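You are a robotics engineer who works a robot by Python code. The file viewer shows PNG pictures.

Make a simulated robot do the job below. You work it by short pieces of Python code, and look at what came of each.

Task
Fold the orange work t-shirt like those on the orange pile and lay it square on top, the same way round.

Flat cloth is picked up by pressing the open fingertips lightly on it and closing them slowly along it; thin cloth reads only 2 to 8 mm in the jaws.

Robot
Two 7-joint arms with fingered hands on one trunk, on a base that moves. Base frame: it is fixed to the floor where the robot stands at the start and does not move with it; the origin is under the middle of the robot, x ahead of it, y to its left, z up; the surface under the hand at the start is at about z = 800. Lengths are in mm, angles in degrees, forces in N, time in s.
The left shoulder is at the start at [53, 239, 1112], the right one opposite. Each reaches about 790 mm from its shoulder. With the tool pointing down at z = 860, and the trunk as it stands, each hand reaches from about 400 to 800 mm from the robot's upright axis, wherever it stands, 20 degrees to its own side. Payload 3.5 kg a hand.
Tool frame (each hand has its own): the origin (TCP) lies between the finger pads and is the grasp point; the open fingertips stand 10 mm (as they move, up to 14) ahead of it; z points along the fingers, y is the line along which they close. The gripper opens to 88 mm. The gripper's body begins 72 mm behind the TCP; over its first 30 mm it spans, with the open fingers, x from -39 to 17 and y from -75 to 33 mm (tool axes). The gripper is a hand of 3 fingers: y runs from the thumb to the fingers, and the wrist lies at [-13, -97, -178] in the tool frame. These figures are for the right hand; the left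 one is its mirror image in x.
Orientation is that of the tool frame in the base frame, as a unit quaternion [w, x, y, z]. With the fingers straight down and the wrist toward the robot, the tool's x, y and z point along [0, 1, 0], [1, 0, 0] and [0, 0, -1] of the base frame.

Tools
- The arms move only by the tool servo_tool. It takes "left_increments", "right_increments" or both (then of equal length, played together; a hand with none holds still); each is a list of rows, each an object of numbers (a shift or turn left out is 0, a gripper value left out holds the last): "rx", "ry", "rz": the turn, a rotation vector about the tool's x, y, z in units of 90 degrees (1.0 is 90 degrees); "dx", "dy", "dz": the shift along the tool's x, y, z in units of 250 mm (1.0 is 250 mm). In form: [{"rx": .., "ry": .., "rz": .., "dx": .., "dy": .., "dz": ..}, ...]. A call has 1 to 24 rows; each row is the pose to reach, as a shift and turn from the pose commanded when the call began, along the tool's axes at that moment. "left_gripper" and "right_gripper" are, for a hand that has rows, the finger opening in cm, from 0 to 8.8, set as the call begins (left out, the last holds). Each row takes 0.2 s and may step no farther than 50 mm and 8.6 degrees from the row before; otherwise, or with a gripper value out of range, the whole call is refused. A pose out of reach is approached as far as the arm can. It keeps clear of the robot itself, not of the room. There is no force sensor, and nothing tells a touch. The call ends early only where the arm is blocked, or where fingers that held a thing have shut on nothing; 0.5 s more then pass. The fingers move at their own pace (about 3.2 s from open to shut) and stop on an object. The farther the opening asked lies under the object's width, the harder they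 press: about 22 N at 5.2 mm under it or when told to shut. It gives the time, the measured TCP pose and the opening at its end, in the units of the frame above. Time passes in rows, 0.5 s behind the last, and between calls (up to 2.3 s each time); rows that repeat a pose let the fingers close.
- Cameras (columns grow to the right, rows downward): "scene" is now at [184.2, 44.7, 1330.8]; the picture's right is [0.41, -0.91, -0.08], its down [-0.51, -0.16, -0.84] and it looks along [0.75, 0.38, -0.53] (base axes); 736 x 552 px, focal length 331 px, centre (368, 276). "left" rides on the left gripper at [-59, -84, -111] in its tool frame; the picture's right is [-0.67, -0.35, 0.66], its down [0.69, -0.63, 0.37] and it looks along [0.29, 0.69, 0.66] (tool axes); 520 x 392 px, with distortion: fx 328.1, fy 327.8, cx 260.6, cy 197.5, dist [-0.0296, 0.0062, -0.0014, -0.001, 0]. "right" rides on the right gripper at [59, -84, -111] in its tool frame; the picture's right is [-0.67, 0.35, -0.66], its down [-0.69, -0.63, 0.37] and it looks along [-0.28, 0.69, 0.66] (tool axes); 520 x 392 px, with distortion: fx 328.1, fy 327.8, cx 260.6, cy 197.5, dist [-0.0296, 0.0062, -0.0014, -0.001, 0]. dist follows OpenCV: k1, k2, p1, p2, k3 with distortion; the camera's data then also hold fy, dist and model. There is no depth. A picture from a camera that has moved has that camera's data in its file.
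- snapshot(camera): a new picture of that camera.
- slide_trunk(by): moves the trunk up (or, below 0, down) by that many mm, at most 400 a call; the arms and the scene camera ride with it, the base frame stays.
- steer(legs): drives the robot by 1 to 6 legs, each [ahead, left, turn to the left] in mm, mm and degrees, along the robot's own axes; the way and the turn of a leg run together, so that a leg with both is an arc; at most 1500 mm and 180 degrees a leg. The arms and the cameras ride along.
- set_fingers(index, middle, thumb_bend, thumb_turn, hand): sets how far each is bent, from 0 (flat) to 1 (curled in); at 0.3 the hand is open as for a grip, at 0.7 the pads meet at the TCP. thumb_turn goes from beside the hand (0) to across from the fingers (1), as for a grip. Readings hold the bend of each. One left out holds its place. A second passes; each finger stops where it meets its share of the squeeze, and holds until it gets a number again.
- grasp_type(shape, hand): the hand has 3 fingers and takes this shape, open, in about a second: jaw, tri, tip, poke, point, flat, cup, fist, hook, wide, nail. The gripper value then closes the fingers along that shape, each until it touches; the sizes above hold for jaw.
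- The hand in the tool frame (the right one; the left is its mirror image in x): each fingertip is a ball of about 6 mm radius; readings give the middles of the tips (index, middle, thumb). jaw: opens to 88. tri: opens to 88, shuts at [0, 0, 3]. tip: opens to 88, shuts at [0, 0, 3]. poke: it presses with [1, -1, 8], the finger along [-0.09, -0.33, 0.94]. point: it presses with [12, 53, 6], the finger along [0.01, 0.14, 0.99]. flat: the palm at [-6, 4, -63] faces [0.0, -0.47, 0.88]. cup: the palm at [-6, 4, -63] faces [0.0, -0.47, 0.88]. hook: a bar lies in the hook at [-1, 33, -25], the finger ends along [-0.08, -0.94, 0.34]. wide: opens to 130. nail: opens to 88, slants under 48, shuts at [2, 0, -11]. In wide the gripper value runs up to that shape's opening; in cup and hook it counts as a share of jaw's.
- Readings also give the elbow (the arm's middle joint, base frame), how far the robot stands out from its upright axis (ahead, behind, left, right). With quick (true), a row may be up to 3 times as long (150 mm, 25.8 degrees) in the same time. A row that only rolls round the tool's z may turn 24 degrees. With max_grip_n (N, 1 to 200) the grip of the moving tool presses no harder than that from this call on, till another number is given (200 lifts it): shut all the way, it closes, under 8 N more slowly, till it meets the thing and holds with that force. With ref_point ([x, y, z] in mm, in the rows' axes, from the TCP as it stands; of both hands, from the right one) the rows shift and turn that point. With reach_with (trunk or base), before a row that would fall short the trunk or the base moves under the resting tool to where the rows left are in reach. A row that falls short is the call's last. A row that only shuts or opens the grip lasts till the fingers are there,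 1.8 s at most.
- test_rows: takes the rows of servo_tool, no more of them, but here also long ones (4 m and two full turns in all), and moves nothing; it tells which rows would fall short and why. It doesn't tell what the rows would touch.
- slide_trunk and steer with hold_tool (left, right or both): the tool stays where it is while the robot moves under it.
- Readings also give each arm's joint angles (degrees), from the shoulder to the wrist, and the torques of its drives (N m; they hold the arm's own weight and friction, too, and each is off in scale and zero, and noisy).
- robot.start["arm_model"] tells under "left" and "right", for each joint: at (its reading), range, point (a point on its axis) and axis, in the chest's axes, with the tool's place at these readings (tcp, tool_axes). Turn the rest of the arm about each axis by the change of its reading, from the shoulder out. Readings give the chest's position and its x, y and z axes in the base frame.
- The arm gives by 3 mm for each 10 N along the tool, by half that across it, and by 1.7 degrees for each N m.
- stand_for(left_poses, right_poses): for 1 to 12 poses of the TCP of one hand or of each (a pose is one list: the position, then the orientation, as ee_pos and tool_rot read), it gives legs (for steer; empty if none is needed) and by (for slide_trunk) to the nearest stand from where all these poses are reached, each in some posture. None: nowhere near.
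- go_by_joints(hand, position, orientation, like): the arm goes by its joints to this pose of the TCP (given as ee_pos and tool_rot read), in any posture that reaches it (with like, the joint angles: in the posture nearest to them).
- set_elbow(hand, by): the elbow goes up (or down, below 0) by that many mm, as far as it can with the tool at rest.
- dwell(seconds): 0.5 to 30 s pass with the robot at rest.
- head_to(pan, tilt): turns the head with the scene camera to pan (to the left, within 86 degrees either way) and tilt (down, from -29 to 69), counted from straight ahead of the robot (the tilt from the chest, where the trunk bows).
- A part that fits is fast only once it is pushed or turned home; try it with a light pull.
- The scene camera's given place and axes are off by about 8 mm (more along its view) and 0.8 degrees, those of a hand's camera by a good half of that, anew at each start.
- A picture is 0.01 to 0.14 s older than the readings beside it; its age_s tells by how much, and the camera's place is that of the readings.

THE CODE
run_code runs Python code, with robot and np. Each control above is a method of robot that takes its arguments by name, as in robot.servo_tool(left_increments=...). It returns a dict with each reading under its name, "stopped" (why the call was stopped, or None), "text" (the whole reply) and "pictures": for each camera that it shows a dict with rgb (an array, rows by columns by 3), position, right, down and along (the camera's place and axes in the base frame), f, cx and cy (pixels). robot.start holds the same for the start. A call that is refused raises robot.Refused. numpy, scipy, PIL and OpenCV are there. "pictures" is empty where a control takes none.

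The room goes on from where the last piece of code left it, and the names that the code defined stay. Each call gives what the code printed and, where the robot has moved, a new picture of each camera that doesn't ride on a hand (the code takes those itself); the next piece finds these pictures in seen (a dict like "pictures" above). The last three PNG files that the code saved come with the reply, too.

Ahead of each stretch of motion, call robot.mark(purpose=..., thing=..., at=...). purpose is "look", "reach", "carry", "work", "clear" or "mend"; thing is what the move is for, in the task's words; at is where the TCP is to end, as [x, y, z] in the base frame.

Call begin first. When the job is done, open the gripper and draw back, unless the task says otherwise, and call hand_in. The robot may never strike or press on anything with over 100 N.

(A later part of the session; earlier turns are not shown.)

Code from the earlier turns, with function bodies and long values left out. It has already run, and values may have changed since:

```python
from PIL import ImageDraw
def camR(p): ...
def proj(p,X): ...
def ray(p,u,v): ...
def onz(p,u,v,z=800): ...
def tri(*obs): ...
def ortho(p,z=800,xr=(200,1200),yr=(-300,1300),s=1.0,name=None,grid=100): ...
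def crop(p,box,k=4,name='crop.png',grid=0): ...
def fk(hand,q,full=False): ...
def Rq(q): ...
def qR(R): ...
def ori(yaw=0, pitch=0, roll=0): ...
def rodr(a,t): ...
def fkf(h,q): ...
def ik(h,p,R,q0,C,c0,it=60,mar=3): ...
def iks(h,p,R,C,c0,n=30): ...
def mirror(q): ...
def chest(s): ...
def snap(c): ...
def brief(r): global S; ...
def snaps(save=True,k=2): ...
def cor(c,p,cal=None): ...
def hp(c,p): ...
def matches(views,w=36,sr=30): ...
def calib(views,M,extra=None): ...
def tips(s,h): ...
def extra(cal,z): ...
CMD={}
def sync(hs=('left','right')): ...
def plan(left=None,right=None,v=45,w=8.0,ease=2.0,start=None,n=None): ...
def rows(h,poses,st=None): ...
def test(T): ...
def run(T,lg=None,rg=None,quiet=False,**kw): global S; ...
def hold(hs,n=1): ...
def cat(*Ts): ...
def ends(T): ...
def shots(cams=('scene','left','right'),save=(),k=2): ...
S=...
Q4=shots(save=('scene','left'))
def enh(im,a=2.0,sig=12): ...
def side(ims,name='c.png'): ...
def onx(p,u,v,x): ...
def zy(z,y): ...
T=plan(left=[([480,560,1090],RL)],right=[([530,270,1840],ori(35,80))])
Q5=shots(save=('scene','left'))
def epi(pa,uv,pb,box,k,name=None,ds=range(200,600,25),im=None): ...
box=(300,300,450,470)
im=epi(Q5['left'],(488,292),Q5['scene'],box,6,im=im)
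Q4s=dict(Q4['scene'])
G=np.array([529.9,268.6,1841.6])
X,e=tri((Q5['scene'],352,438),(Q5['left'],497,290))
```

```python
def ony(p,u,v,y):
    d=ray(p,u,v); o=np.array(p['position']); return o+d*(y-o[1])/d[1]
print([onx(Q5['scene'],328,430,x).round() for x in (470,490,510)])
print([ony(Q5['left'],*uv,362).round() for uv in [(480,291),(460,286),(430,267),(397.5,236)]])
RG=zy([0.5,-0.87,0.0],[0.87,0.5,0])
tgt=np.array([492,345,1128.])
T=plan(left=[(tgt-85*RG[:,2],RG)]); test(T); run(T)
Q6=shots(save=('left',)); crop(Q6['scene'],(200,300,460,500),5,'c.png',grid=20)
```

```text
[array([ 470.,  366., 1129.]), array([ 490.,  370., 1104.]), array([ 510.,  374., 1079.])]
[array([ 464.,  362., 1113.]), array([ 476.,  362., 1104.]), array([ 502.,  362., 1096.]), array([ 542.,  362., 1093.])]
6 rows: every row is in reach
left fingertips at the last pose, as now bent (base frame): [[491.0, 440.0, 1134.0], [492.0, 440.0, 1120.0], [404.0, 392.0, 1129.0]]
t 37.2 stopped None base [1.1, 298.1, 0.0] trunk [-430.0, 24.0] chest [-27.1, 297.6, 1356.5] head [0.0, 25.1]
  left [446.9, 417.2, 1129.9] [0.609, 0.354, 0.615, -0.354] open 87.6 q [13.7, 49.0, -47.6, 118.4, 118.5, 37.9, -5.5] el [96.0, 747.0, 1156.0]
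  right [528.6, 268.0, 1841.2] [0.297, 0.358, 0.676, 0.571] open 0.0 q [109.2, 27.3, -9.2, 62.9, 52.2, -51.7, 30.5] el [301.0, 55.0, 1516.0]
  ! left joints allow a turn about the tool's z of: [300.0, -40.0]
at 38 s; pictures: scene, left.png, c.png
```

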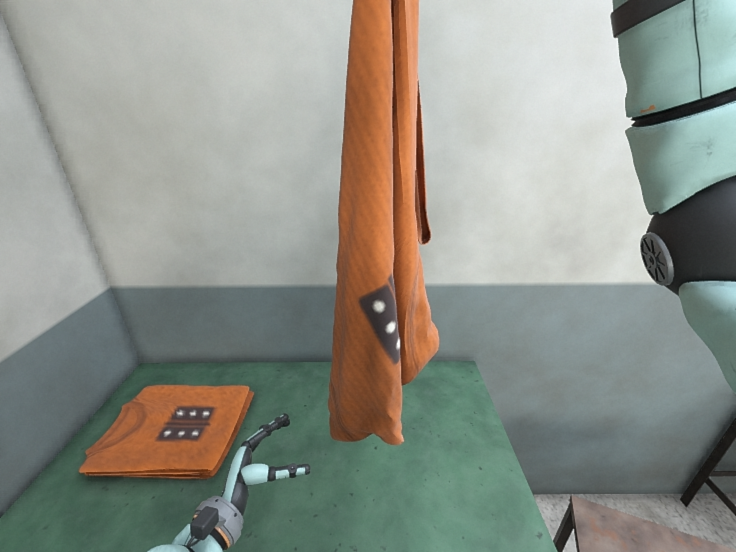

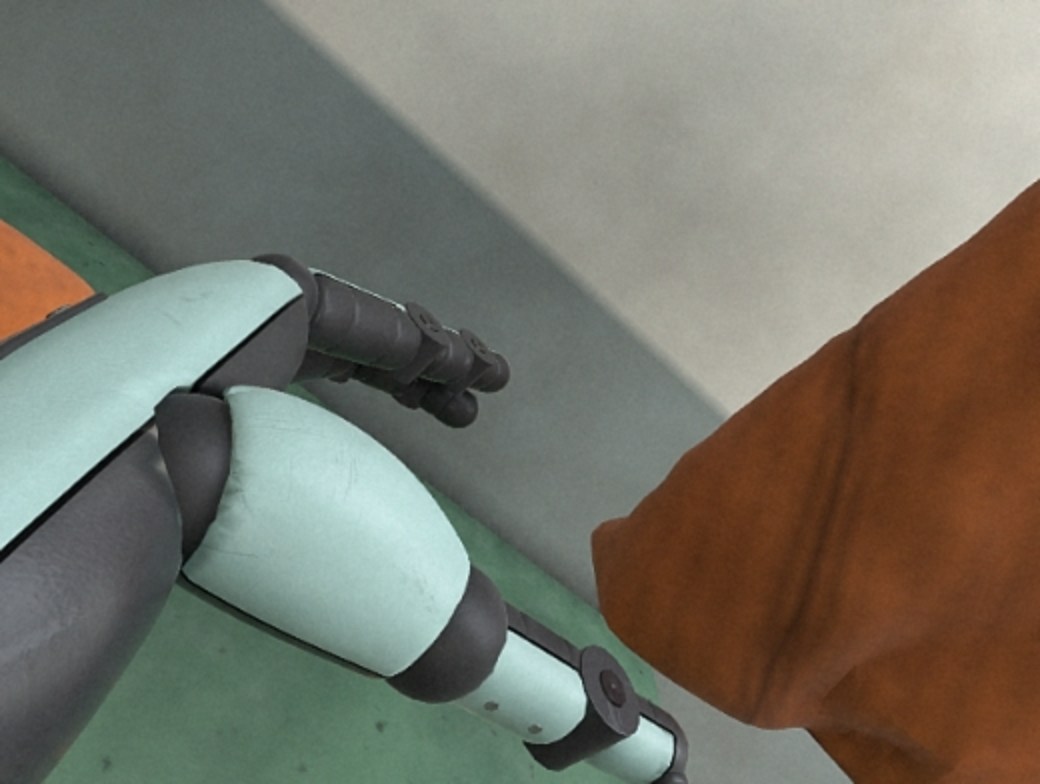

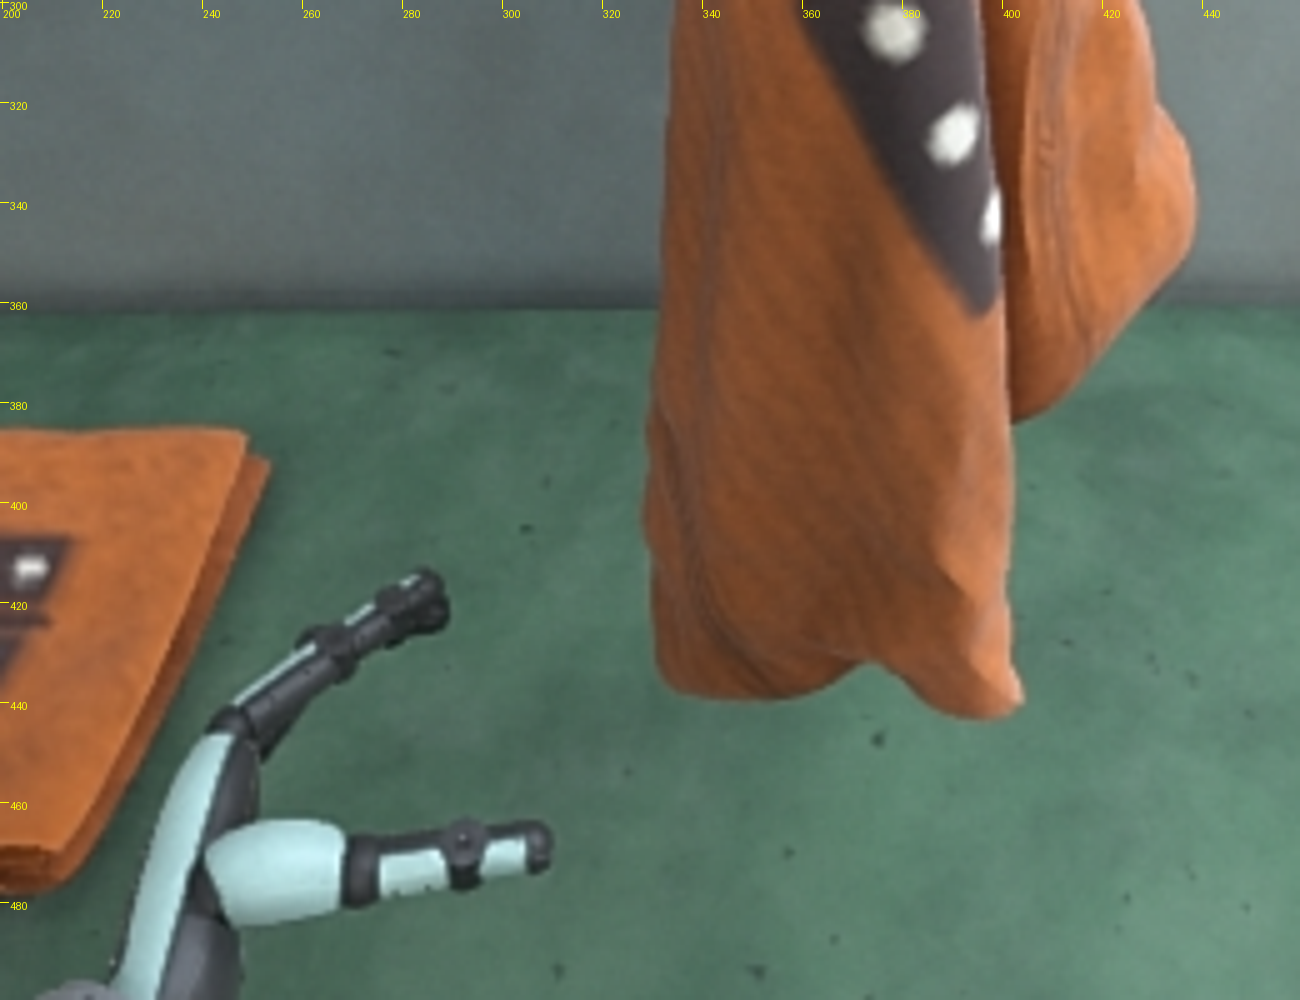

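```python
print('tip',tri((Q5['left'],397.5,236),(Q6['left'],296.5,267)))
print('sh',tri((Q5['left'],497,290),(Q6['left'],376,360),(Q6['scene'],353,438)))
for uv in [(302,305),(320,328),(350,347)]:
    d=ray(Q6['left'],*uv);o=Q6['left']['position']
    print(uv,[( (o+d*s_).round().tolist(),proj(Q5['left'],o+d*s_).round().tolist(),proj(Q6['scene'],o+d*s_).round().tolist()) for s_ in (190,205,220,235,250)])
```

```text
tip (array([ 545.54883398,  356.05615625, 1092.15477428]), [0.8677669713000492, 0.8677669712998333])
sh (array([ 463.89372283,  324.50285779, 1116.39389087]), [1.754465234555127, 2.6320421263516707, 1.3575289908403787])
(302, 305) [([469.0, 376.0, 1111.0], [467.0, 286.0], [323.0, 438.0]), ([480.0, 369.0, 1105.0], [453.0, 280.0], [328.0, 434.0]), ([492.0, 361.0, 1099.0], [441.0, 275.0], [333.0, 431.0]), ([503.0, 354.0, 1092.0], [429.0, 270.0], [338.0, 428.0]), ([515.0, 347.0, 1086.0], [419.0, 265.0], [343.0, 425.0])]
(320, 328) [([460.0, 364.0, 1112.0], [482.0, 296.0], [329.0, 442.0]), ([471.0, 356.0, 1105.0], [468.0, 290.0], [335.0, 439.0]), ([482.0, 347.0, 1099.0], [456.0, 285.0], [341.0, 436.0]), ([493.0, 339.0, 1093.0], [445.0, 281.0], [346.0, 433.0]), ([503.0, 331.0, 1087.0], [435.0, 276.0], [352.0, 430.0])]
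(350, 347) [([452.0, 350.0, 1118.0], [503.0, 301.0], [337.0, 444.0]), ([462.0, 341.0, 1112.0], [490.0, 296.0], [344.0, 441.0]), ([472.0, 331.0, 1107.0], [478.0, 290.0], [350.0, 438.0]), ([482.0, 322.0, 1101.0], [468.0, 286.0], [356.0, 435.0]), ([492.0, 312.0, 1095.0], [458.0, 282.0], [362.0, 432.0])]
at 38 s; pictures: none, as the robot has not moved
```

```python
robot.mark(purpose='reach',thing='shoulder of the orange t-shirt',at=[489,344,1122])
run(plan(left=[([489,344,1122],RG)],v=30),quiet=True)
run(hold(['left'],2),lg=0)
print(S['left_fingertips'])
Q7=shots(save=('left',)); crop(Q7['scene'],(200,300,460,500),5,'c.png',grid=20)
```

```text
t 43.6 stopped None base [1.2, 298.1, 0.0] trunk [-430.0, 24.0] chest [-26.3, 297.1, 1356.5] head [0.0, 25.1]
  left [486.7, 343.0, 1123.1] [0.609, 0.354, 0.615, -0.354] open 0.0 q [23.7, 36.1, -53.2, 108.0, 120.8, 42.4, -13.0] el [151.0, 686.0, 1132.0]
  right [529.4, 267.7, 1841.3] [0.297, 0.358, 0.676, 0.571] open 0.0 q [109.3, 27.3, -9.3, 62.9, 52.2, -51.6, 30.6] el [301.0, 55.0, 1516.0]
  ! left joints allow a turn about the tool's z of: [260.0, -40.0]
[[-5.2, 2.9, 4.2], [10.8, 1.1, 3.0], [0.1, -9.9, 3.3]]
at 44 s; pictures: scene, left.png, c.png
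```

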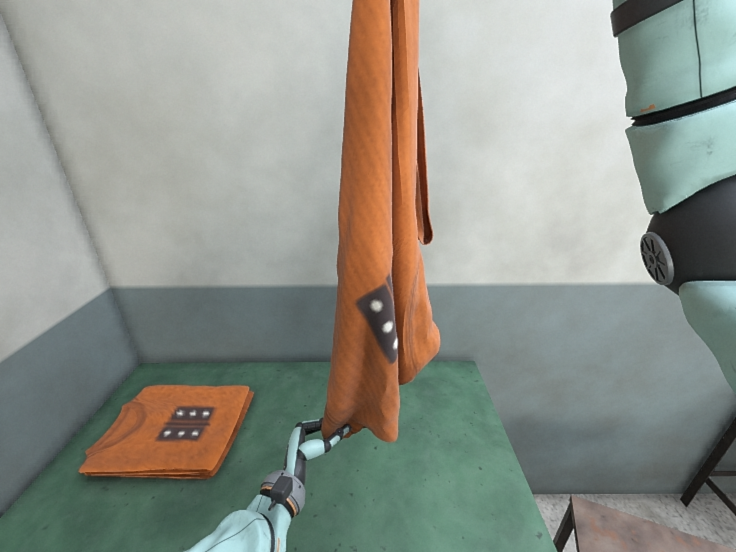

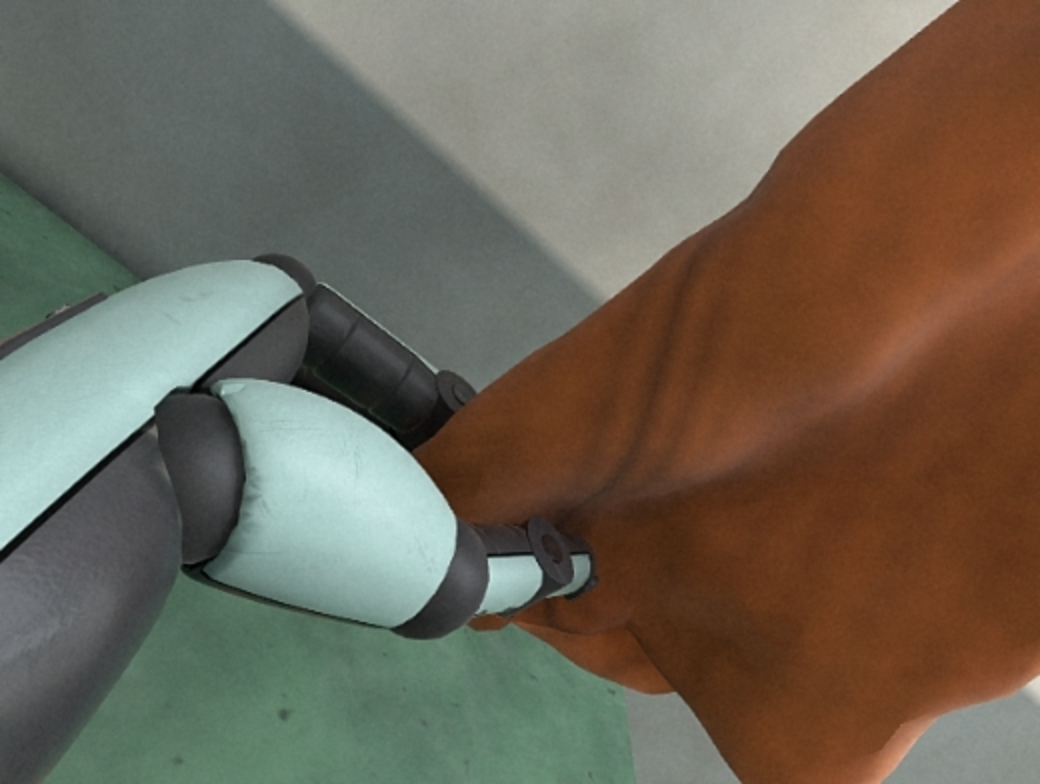

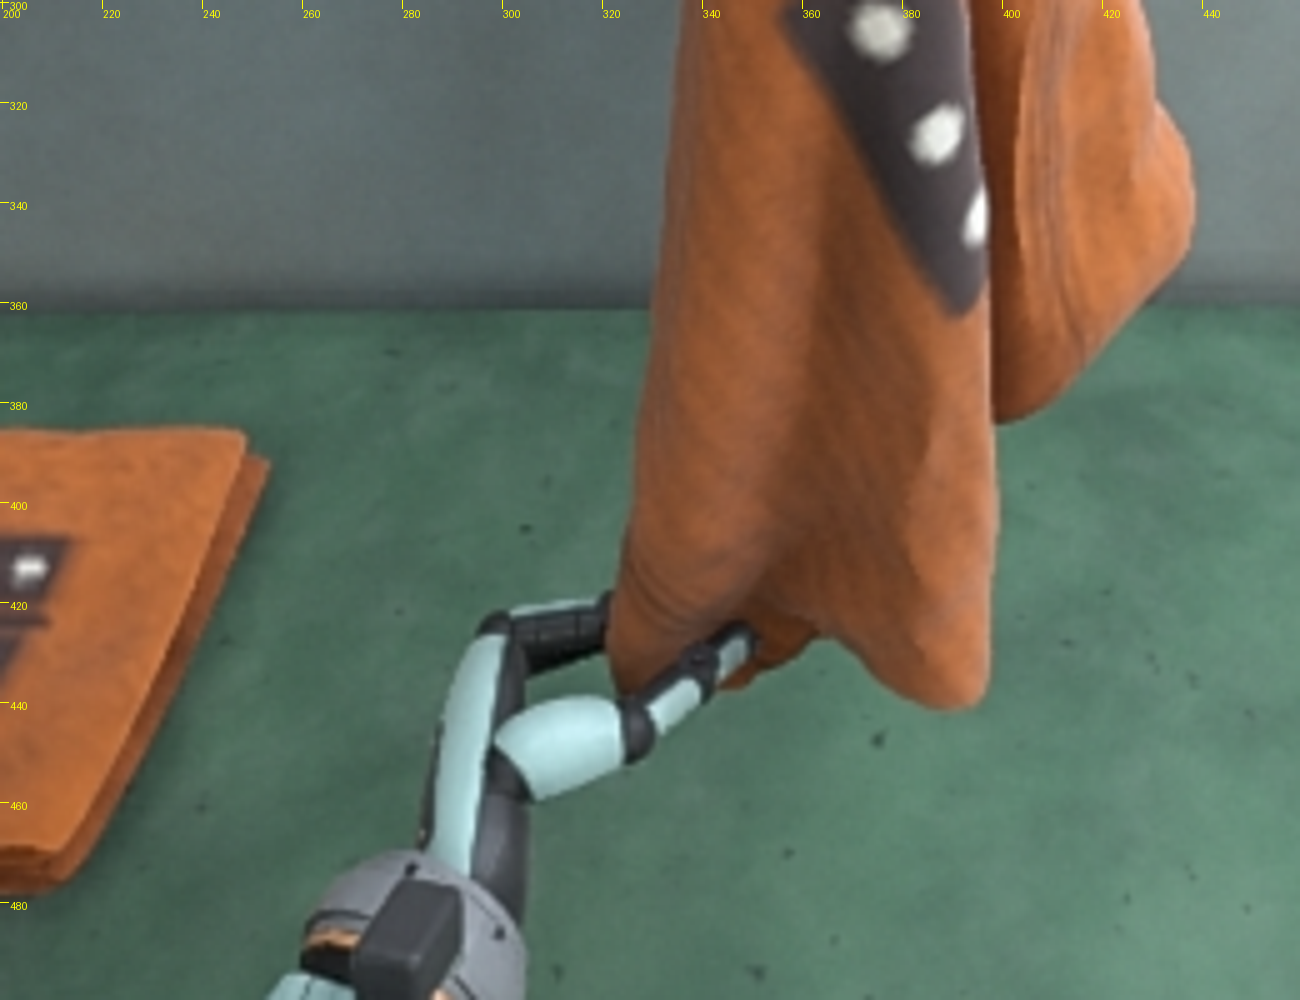

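```python
T=plan(left=[([510,520,1240],zy([0.4,-0.5,-0.6],[0.87,0.3,0.3])),([540,630,1450],ori(-10,40))],right=[([535,90,1700],ori(25,70)),([540,-40,1450],ori(10,45))])
print([int(np.linalg.norm(a[0]-b[0])) for a,b in zip(T['left'],T['right'])]); r=test(T)
```

```text
[716, 704, 686, 670, 655, 643, 633, 625, 620, 618, 623, 633, 648, 662, 670]
15 rows: left hand would fall short: row 10, 11, 12, 13, 14, 15 (row 10: joint 3, 5 at its end (1 is at the shoulder); short by 14.0 mm and 2.0 degrees; another posture of the arm reaches the last pose; with reach_with the robot looks for a place from which the rows are in reach)
left fingertips at the last pose, as now bent (base frame): [[542.0, 622.0, 1450.0], [543.0, 638.0, 1450.0], [533.0, 629.0, 1443.0]]
right fingertips at the last pose, as now bent (base frame): [[539.0, -34.0, 1449.0], [545.0, -46.0, 1450.0], [532.0, -43.0, 1440.0]]
at 44 s; pictures: scene
```

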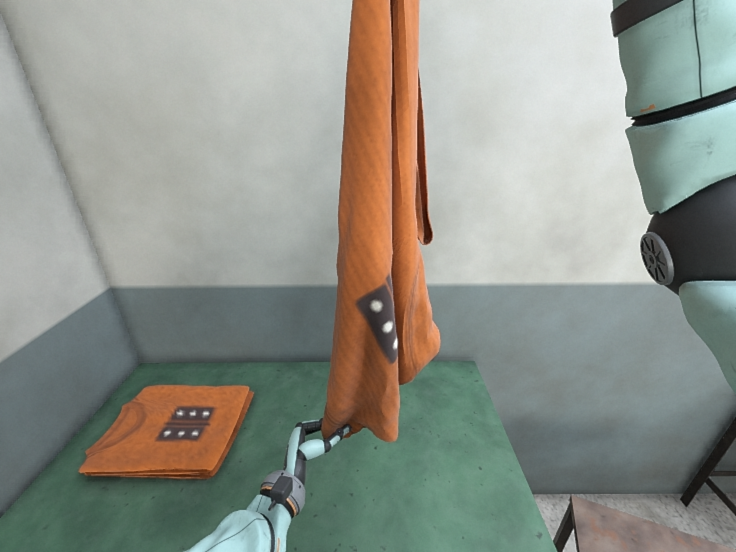

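```python
def jpath(h,q1,n=12,q0=None):
    C,c0=chest(S);q0=np.array(q0 if q0 is not None else S[h+'_joint angles']);out=[]
    pa,Ra,_,_=fkf(h,S[h+'_joint angles']); dp=CMD[h][0]-(C@pa+c0)
    for s_ in np.linspace(0,1,n+1)[1:]:
        p_,R,_,_=fkf(h,q0+(np.array(q1)-q0)*s_); out.append((C@p_+c0+dp,C@R))
    return out
C,c0=chest(S)
q1,e,el=ik('left',[540,630,1450],ori(-10,45),[60,40,-20,100,100,-80,60],C,c0);print(q1.round(),e,el.round())
JL=jpath('left',q1,8); print([a[0].round().tolist() for a in JL])
pr0=CMD['right'][0]
JR=[(np.array([530+10*s_,268-308*np.sin(s_*np.pi/2),1450+391*np.cos(s_*np.pi/2)**1.3]),ori(35-25*s_,80-35*s_)) for s_ in np.linspace(0,0.9999,9)[1:]]
T=plan(left=JL,right=JR)
print([int(np.linalg.norm(a[0]-b[0])) for a,b in zip(T['left'],T['right'])]); r=test(T)
```

```text
[ 42.  62.   4. 110.  72. -74.  43.] 0.010131614946685028 [ 187.  780. 1295.]
[[503.0, 354.0, 1190.0], [507.0, 365.0, 1243.0], [509.0, 380.0, 1281.0], [515.0, 403.0, 1308.0], [526.0, 440.0, 1331.0], [540.0, 491.0, 1360.0], [550.0, 556.0, 1398.0], [545.0, 633.0, 1447.0]]
[711, 688, 656, 624, 594, 567, 546, 531, 522, 522, 530, 547, 571, 601, 635, 660, 672]
17 rows: every row is in reach
left fingertips at the last pose, as now bent (base frame): [[546.0, 625.0, 1447.0], [548.0, 641.0, 1447.0], [538.0, 631.0, 1439.0]]
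right fingertips at the last pose, as now bent (base frame): [[539.0, -34.0, 1449.0], [545.0, -46.0, 1450.0], [532.0, -43.0, 1440.0]]
at 44 s; pictures: scene
```

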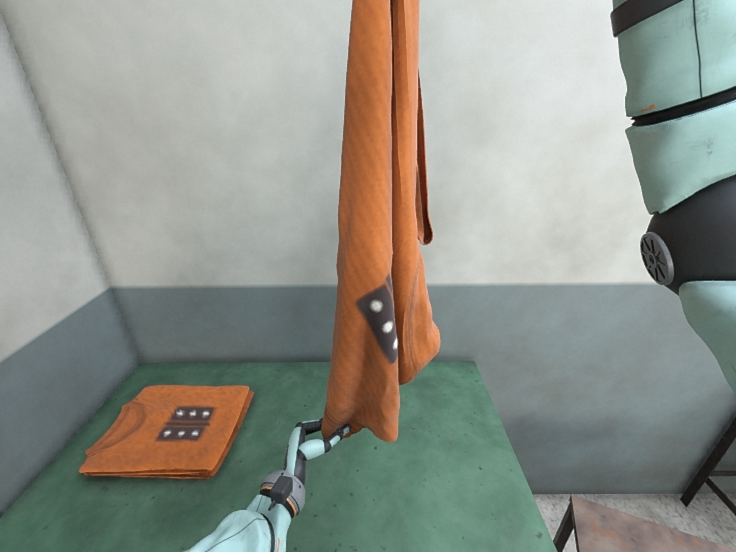

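```python
robot.mark(purpose='work',thing='spread the orange t-shirt between the hands',at=[545,633,1447])
run(T)
Q8=shots(save=('scene','left','right'))
```

```text
t 48.5 stopped None base [1.2, 298.1, 0.0] trunk [-430.0, 24.0] chest [-26.8, 296.7, 1355.9] head [0.0, 25.1]
  left [543.7, 630.3, 1448.6] [0.291, 0.71, 0.592, 0.245] open 0.0 q [55.1, 91.4, -30.4, 110.2, 68.3, -42.7, 56.9] el [120.0, 818.0, 1416.0]
  right [537.2, -40.3, 1450.7] [0.243, 0.597, 0.706, 0.293] open 0.0 q [43.0, 55.9, 9.6, 110.7, 73.1, -82.0, 41.6] el [204.0, -170.0, 1275.0]
  ! left joints allow a turn about the tool's z of: [10.0, -80.0]
  ! right joints allow a turn about the tool's z of: [80.0, -270.0]
at 49 s; pictures: scene, scene.png, left.png, right.png
```

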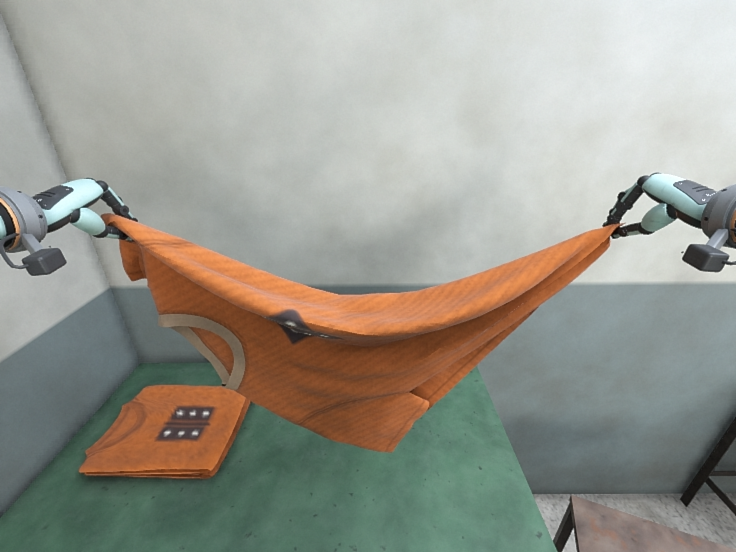

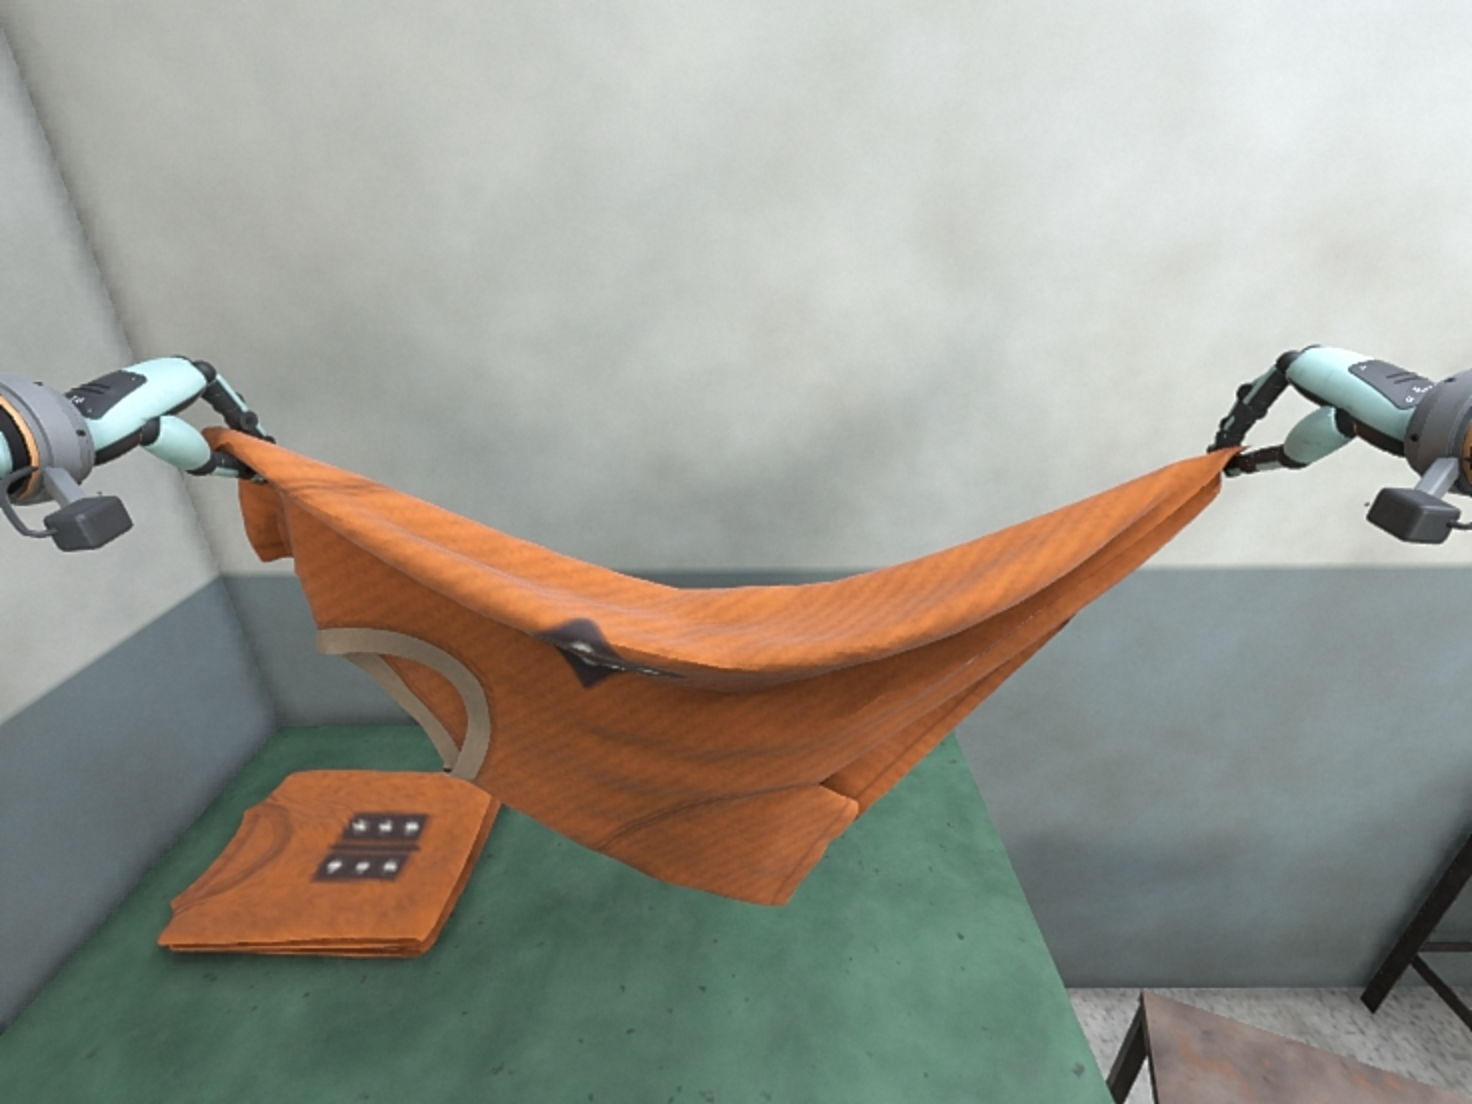

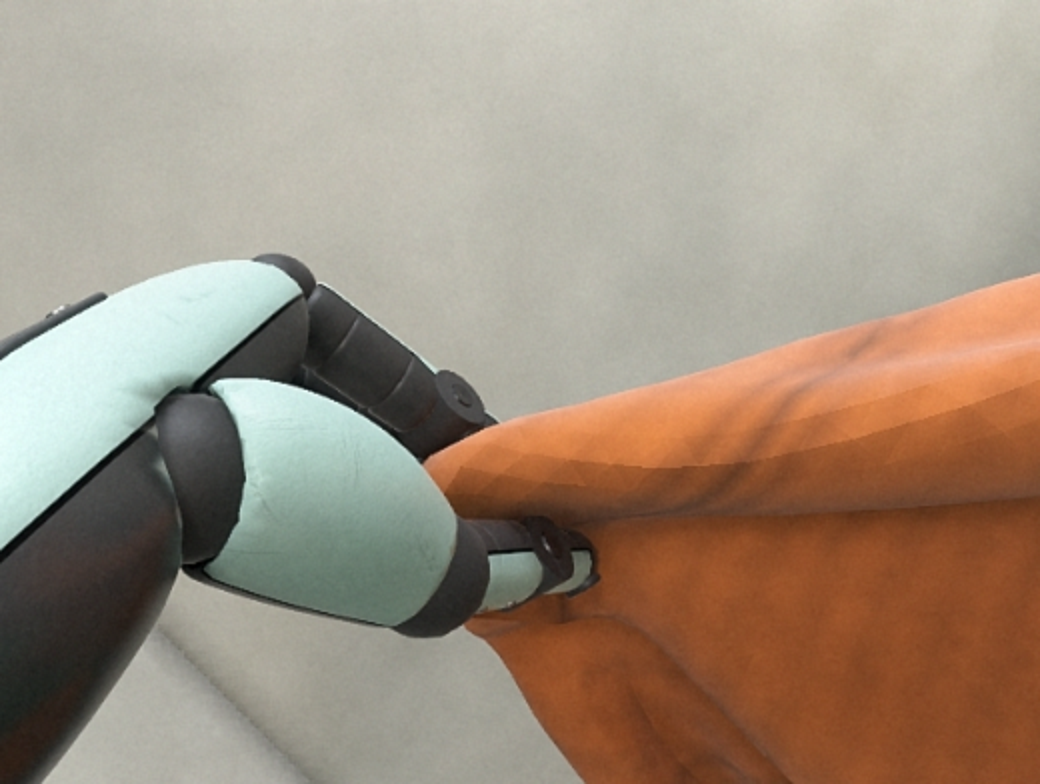

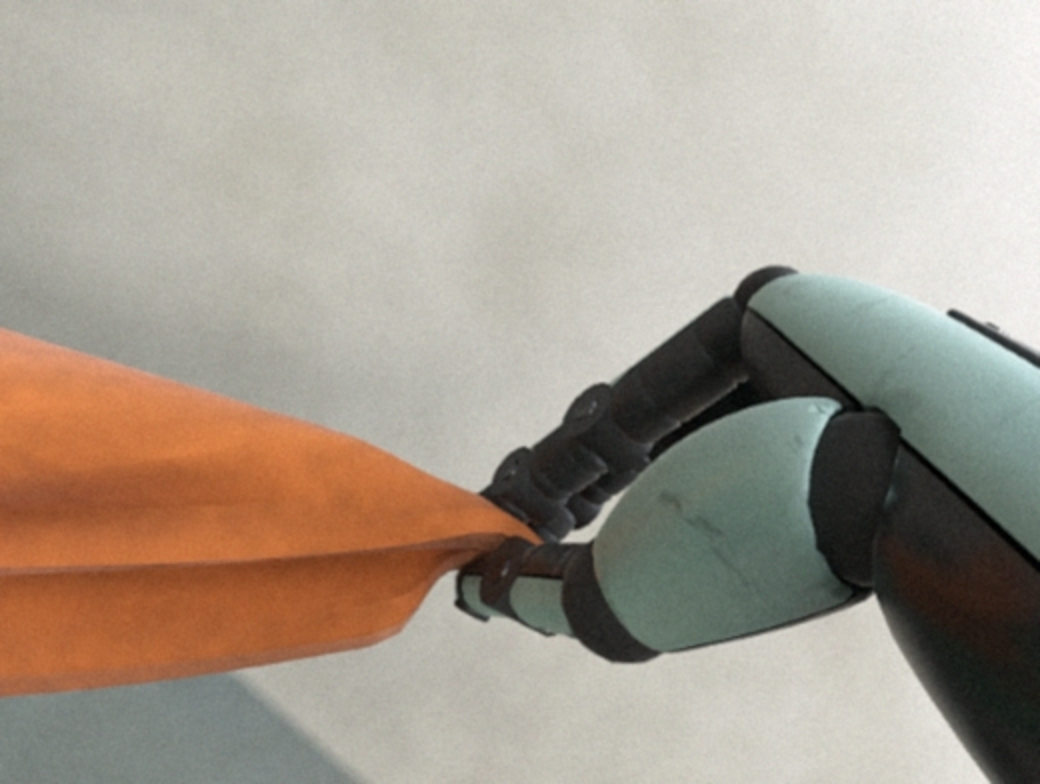

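```python
T=plan(left=[([530,530,1650],ori(-15,60)),([510,400,1770],ori(-25,70))],right=[([535,0,1260],ori(30,35)),([520,110,1150],ori(50,30))])
print([int(np.linalg.norm(a[0]-b[0])) for a,b in zip(T['left'],T['right'])]); r=test(T)
if 'every row' in r['text']:
    robot.mark(purpose='work',thing='hang the orange t-shirt from its shoulder',at=[510,400,1770])
    if run(T,quiet=True):
        run(hold(['right'],1),rg=8.8)
Q9=shots(save=('scene','right'))
```

```text
[668, 662, 654, 650, 650, 653, 660, 665, 669, 675, 680, 684]
12 rows: every row is in reach
left fingertips at the last pose, as now bent (base frame): [[511.0, 391.0, 1772.0], [516.0, 406.0, 1772.0], [509.0, 396.0, 1760.0]]
right fingertips at the last pose, as now bent (base frame): [[514.0, 116.0, 1148.0], [527.0, 111.0, 1150.0], [514.0, 104.0, 1143.0]]
t 54.2 stopped None base [1.2, 298.1, 0.0] trunk [-430.0, 24.0] chest [-26.3, 296.2, 1356.5] head [0.0, 25.1]
  left [509.9, 397.5, 1771.5] [0.482, 0.692, 0.44, 0.309] open 0.0 q [105.9, 53.5, -33.0, 85.1, 64.7, -61.5, 56.7] el [265.0, 661.0, 1518.0]
  right [517.0, 111.2, 1150.5] [0.086, 0.335, 0.906, 0.243] open 87.0 q [23.4, 34.2, -5.1, 101.8, 91.9, -69.3, -11.4] el [160.0, -100.0, 1142.0]
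  ! right joints allow a turn about the tool's z of: [110.0, -230.0]
at 55 s; pictures: scene, scene.png, right.png
```

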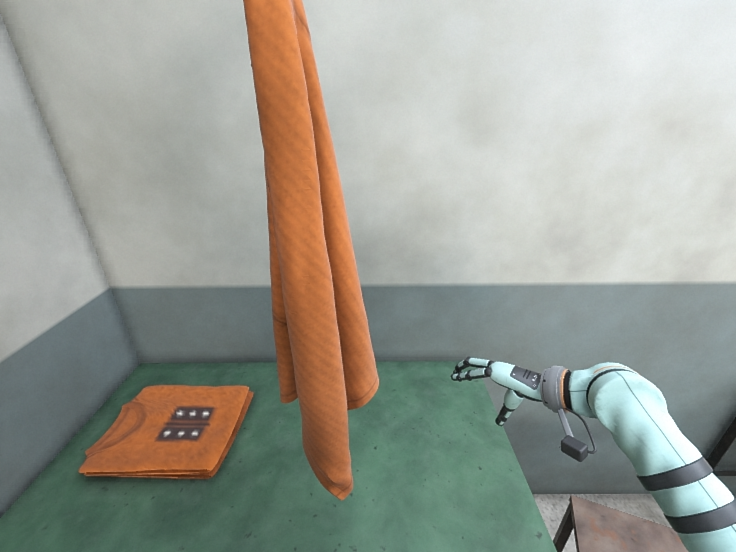

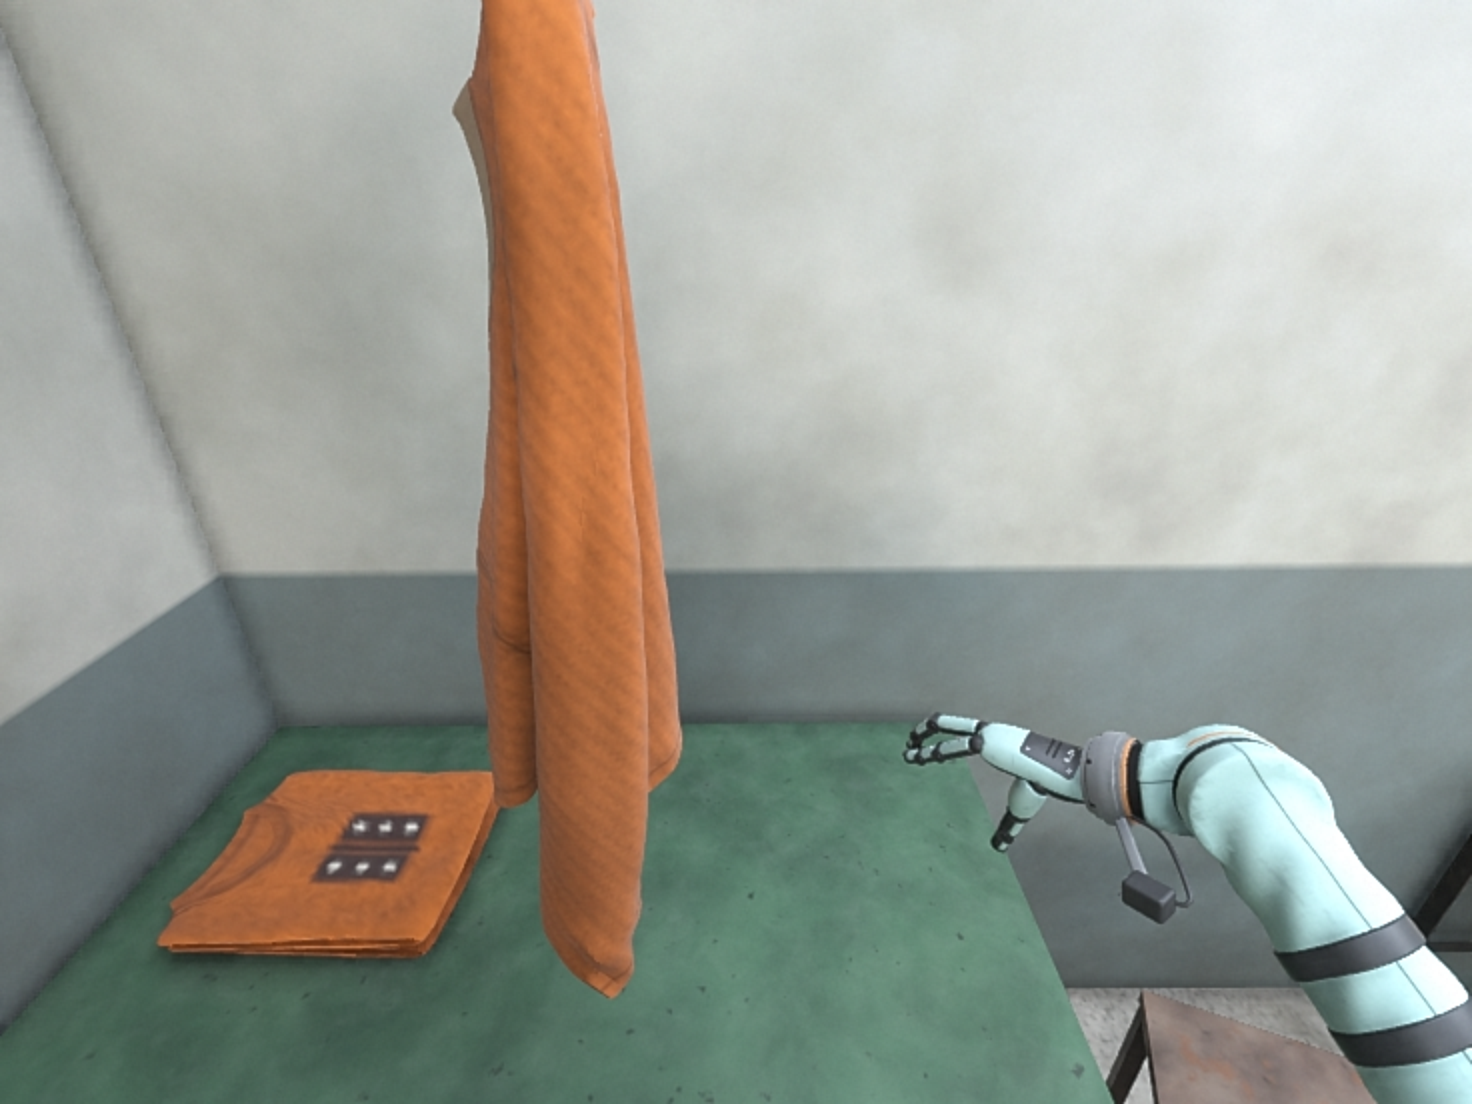

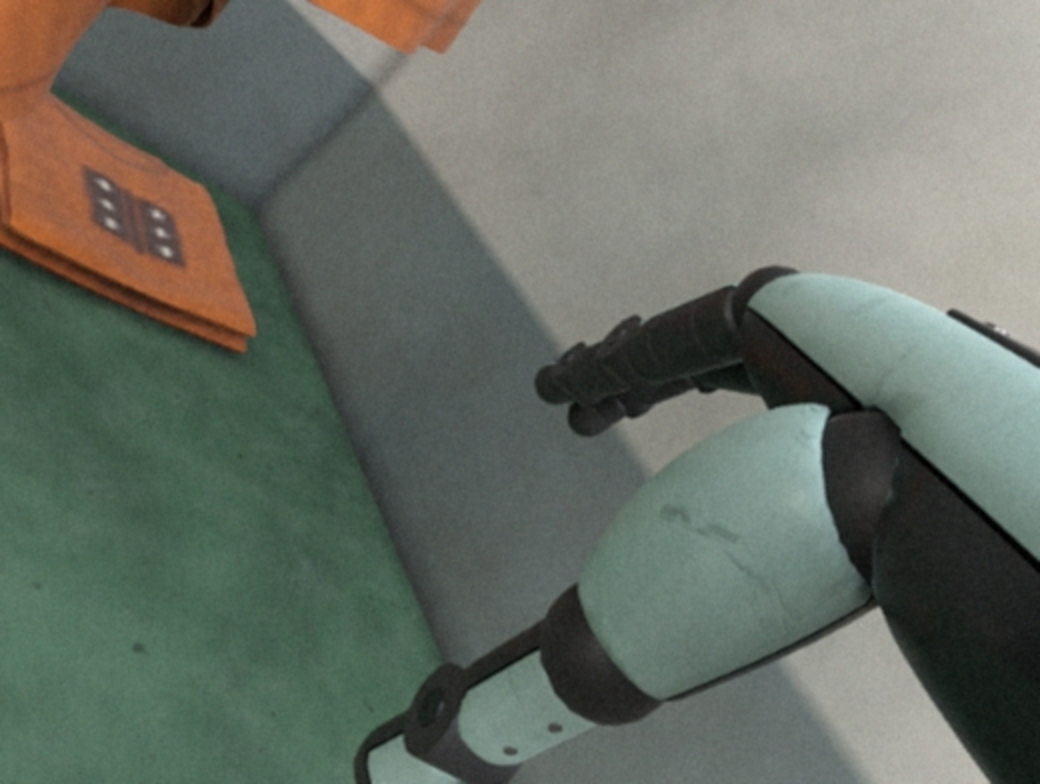

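```python
Q9=shots(save=('right',))
enh(crop(Q9['scene'],(230,280,420,520),4.5,None,grid=20),1.5).save('c.png')
```

```text
at 57 s; pictures: right.png, c.png
```

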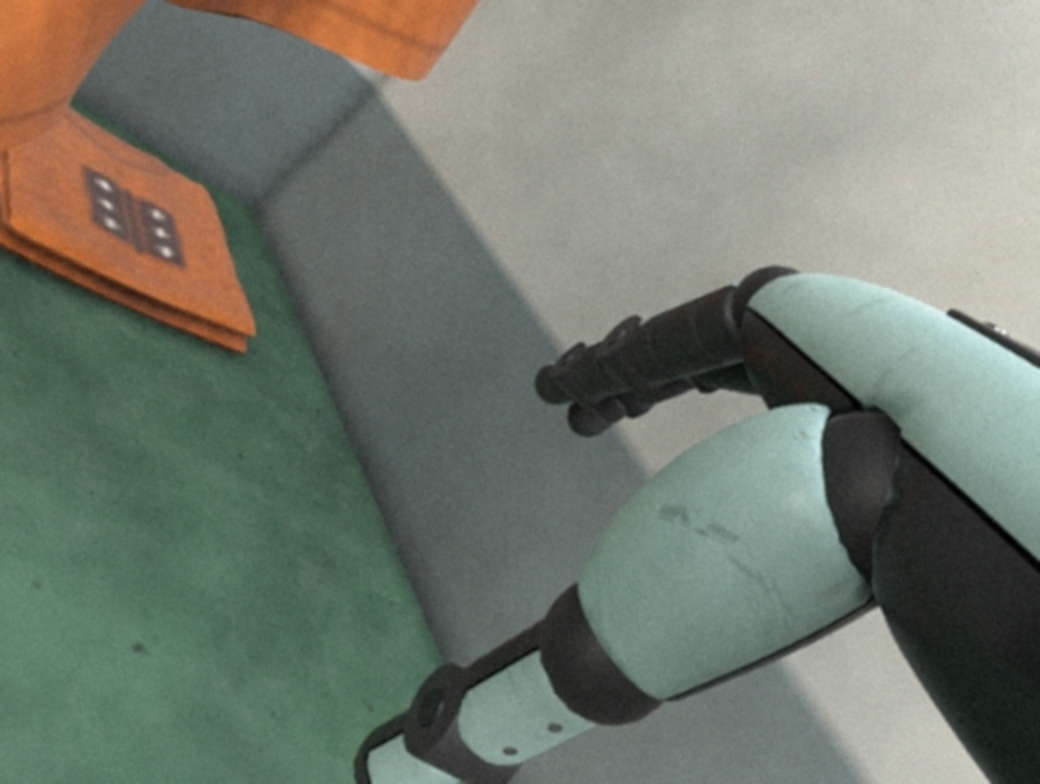

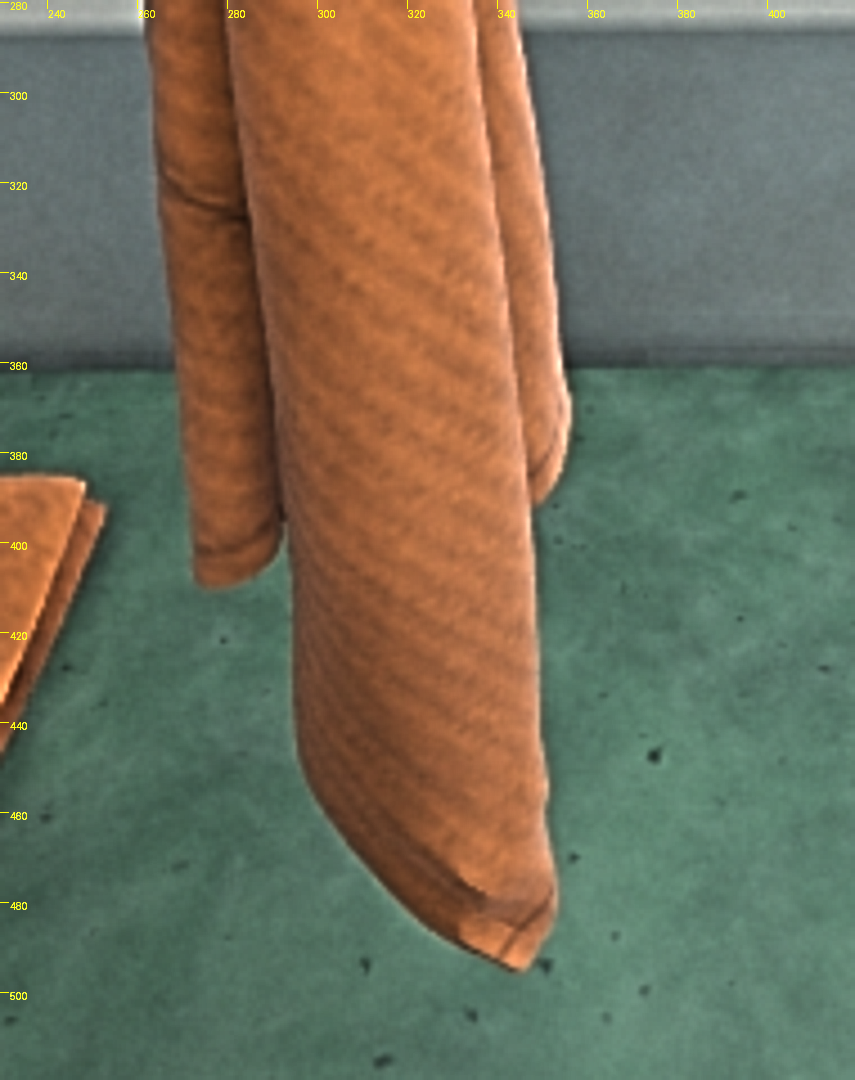

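```python
GL=np.array(S['left_ee_pos'])
box=(280,300,420,440)
im=enh(crop(Q9['scene'],box,6,None,grid=20),1.5)
for uv in [(211,40),(238,0),(185,35),(150,20),(100,7)]:
    im=epi(Q9['right'],uv,Q9['scene'],box,6,im=im)
side([im,enh(crop(Q9['right'],(0,0,260,130),3.5,None,grid=20),2)])
for s_ in range(275,500,25):
    X=Q9['right']['position']+ray(Q9['right'],211,40)*s_; print(s_,X.round(),np.linalg.norm(X-GL).round())
Q9b=shots(); print(np.abs(Q9b['scene']['rgb'].astype(int)-Q9['scene']['rgb']).max())
```

```text
275 [ 539.  286. 1195.] 587.0
300 [ 553.  307. 1195.] 585.0
325 [ 566.  328. 1194.] 585.0
350 [ 580.  349. 1193.] 585.0
375 [ 594.  370. 1192.] 586.0
400 [ 608.  390. 1191.] 588.0
425 [ 621.  411. 1191.] 592.0
450 [ 635.  432. 1190.] 596.0
475 [ 649.  453. 1189.] 601.0
145
at 59 s; pictures: c.png
```

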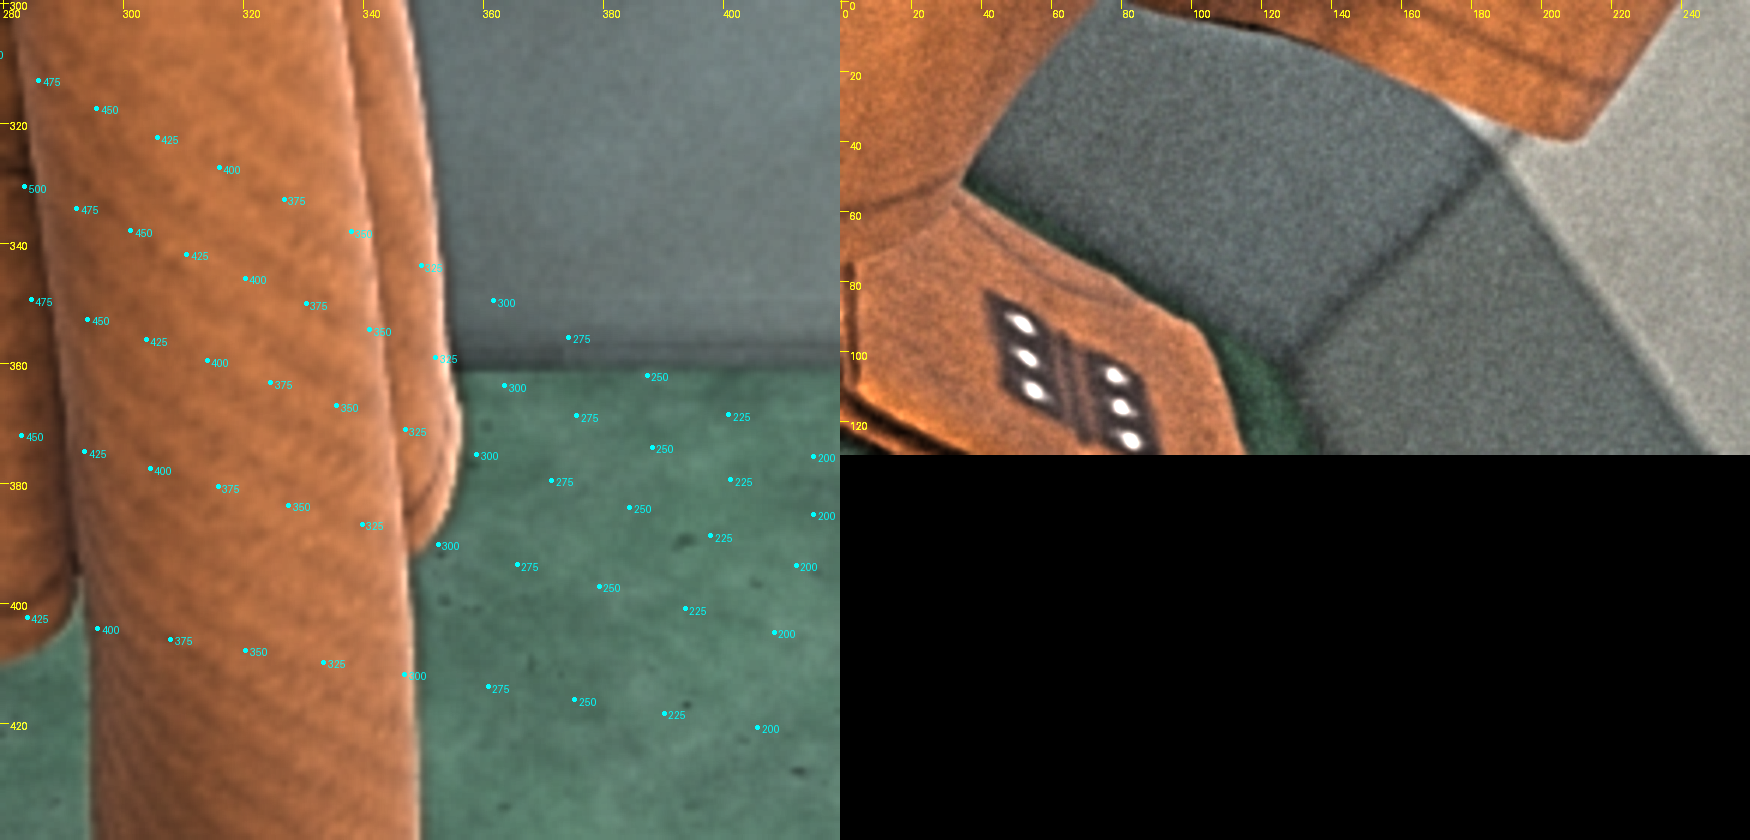

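```python
RR=zy([0,1,0],[1,0,0])
T=plan(left=[([480,390,1715],ori(-80,70))],right=[([500,130,1150],RR)],w=7); r=test(T)
if 'every row' in r['text']:
    robot.mark(purpose='reach',thing='hem corner of the orange t-shirt',at=[500,130,1150])
    run(T)
```

```text
16 rows: every row is in reach
left fingertips at the last pose, as now bent (base frame): [[475.0, 382.0, 1718.0], [490.0, 387.0, 1717.0], [479.0, 387.0, 1706.0]]
right fingertips at the last pose, as now bent (base frame): [[545.0, 134.0, 1156.0], [547.0, 135.0, 1142.0], [447.0, 133.0, 1151.0]]
t 62.7 stopped None base [1.2, 298.1, 0.0] trunk [-430.0, 24.0] chest [-26.0, 296.3, 1356.3] head [0.0, 25.1]
  left [479.0, 387.8, 1717.0] [0.57, 0.817, 0.073, 0.049] open 0.0 q [91.7, 41.0, -8.3, 64.2, 139.5, -68.4, -8.0] el [307.0, 633.0, 1446.0]
  right [497.4, 131.4, 1150.8] [0.501, -0.501, -0.498, -0.5] open 87.0 q [13.7, 25.8, -2.5, 91.5, 119.0, -55.0, 32.7] el [114.0, -69.0, 1100.0]
  ! left joints allow a turn about the tool's z of: [30.0, -140.0]
  ! right joints allow a turn about the tool's z of: [120.0, -80.0]
at 63 s; pictures: scene
```

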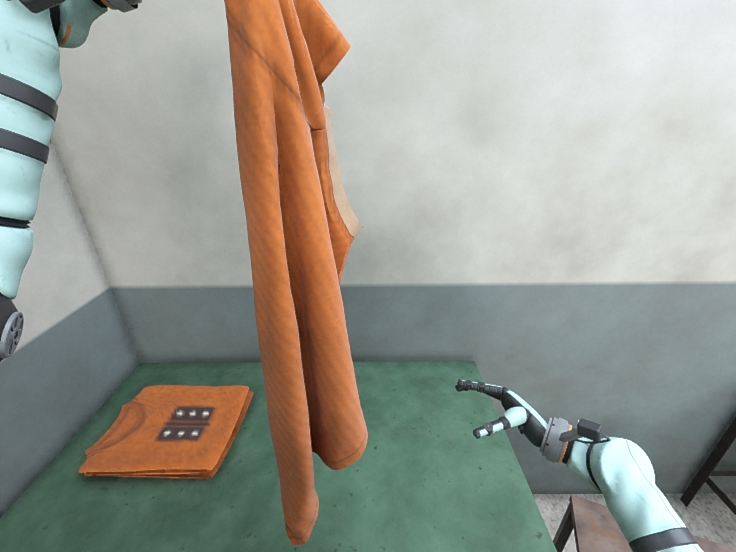

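```python
Q10=shots(save=('right',))
enh(crop(Q10['scene'],(230,280,480,552),4,None,grid=20),1.5).save('c.png')
```

```text
at 63 s; pictures: right.png, c.png
```

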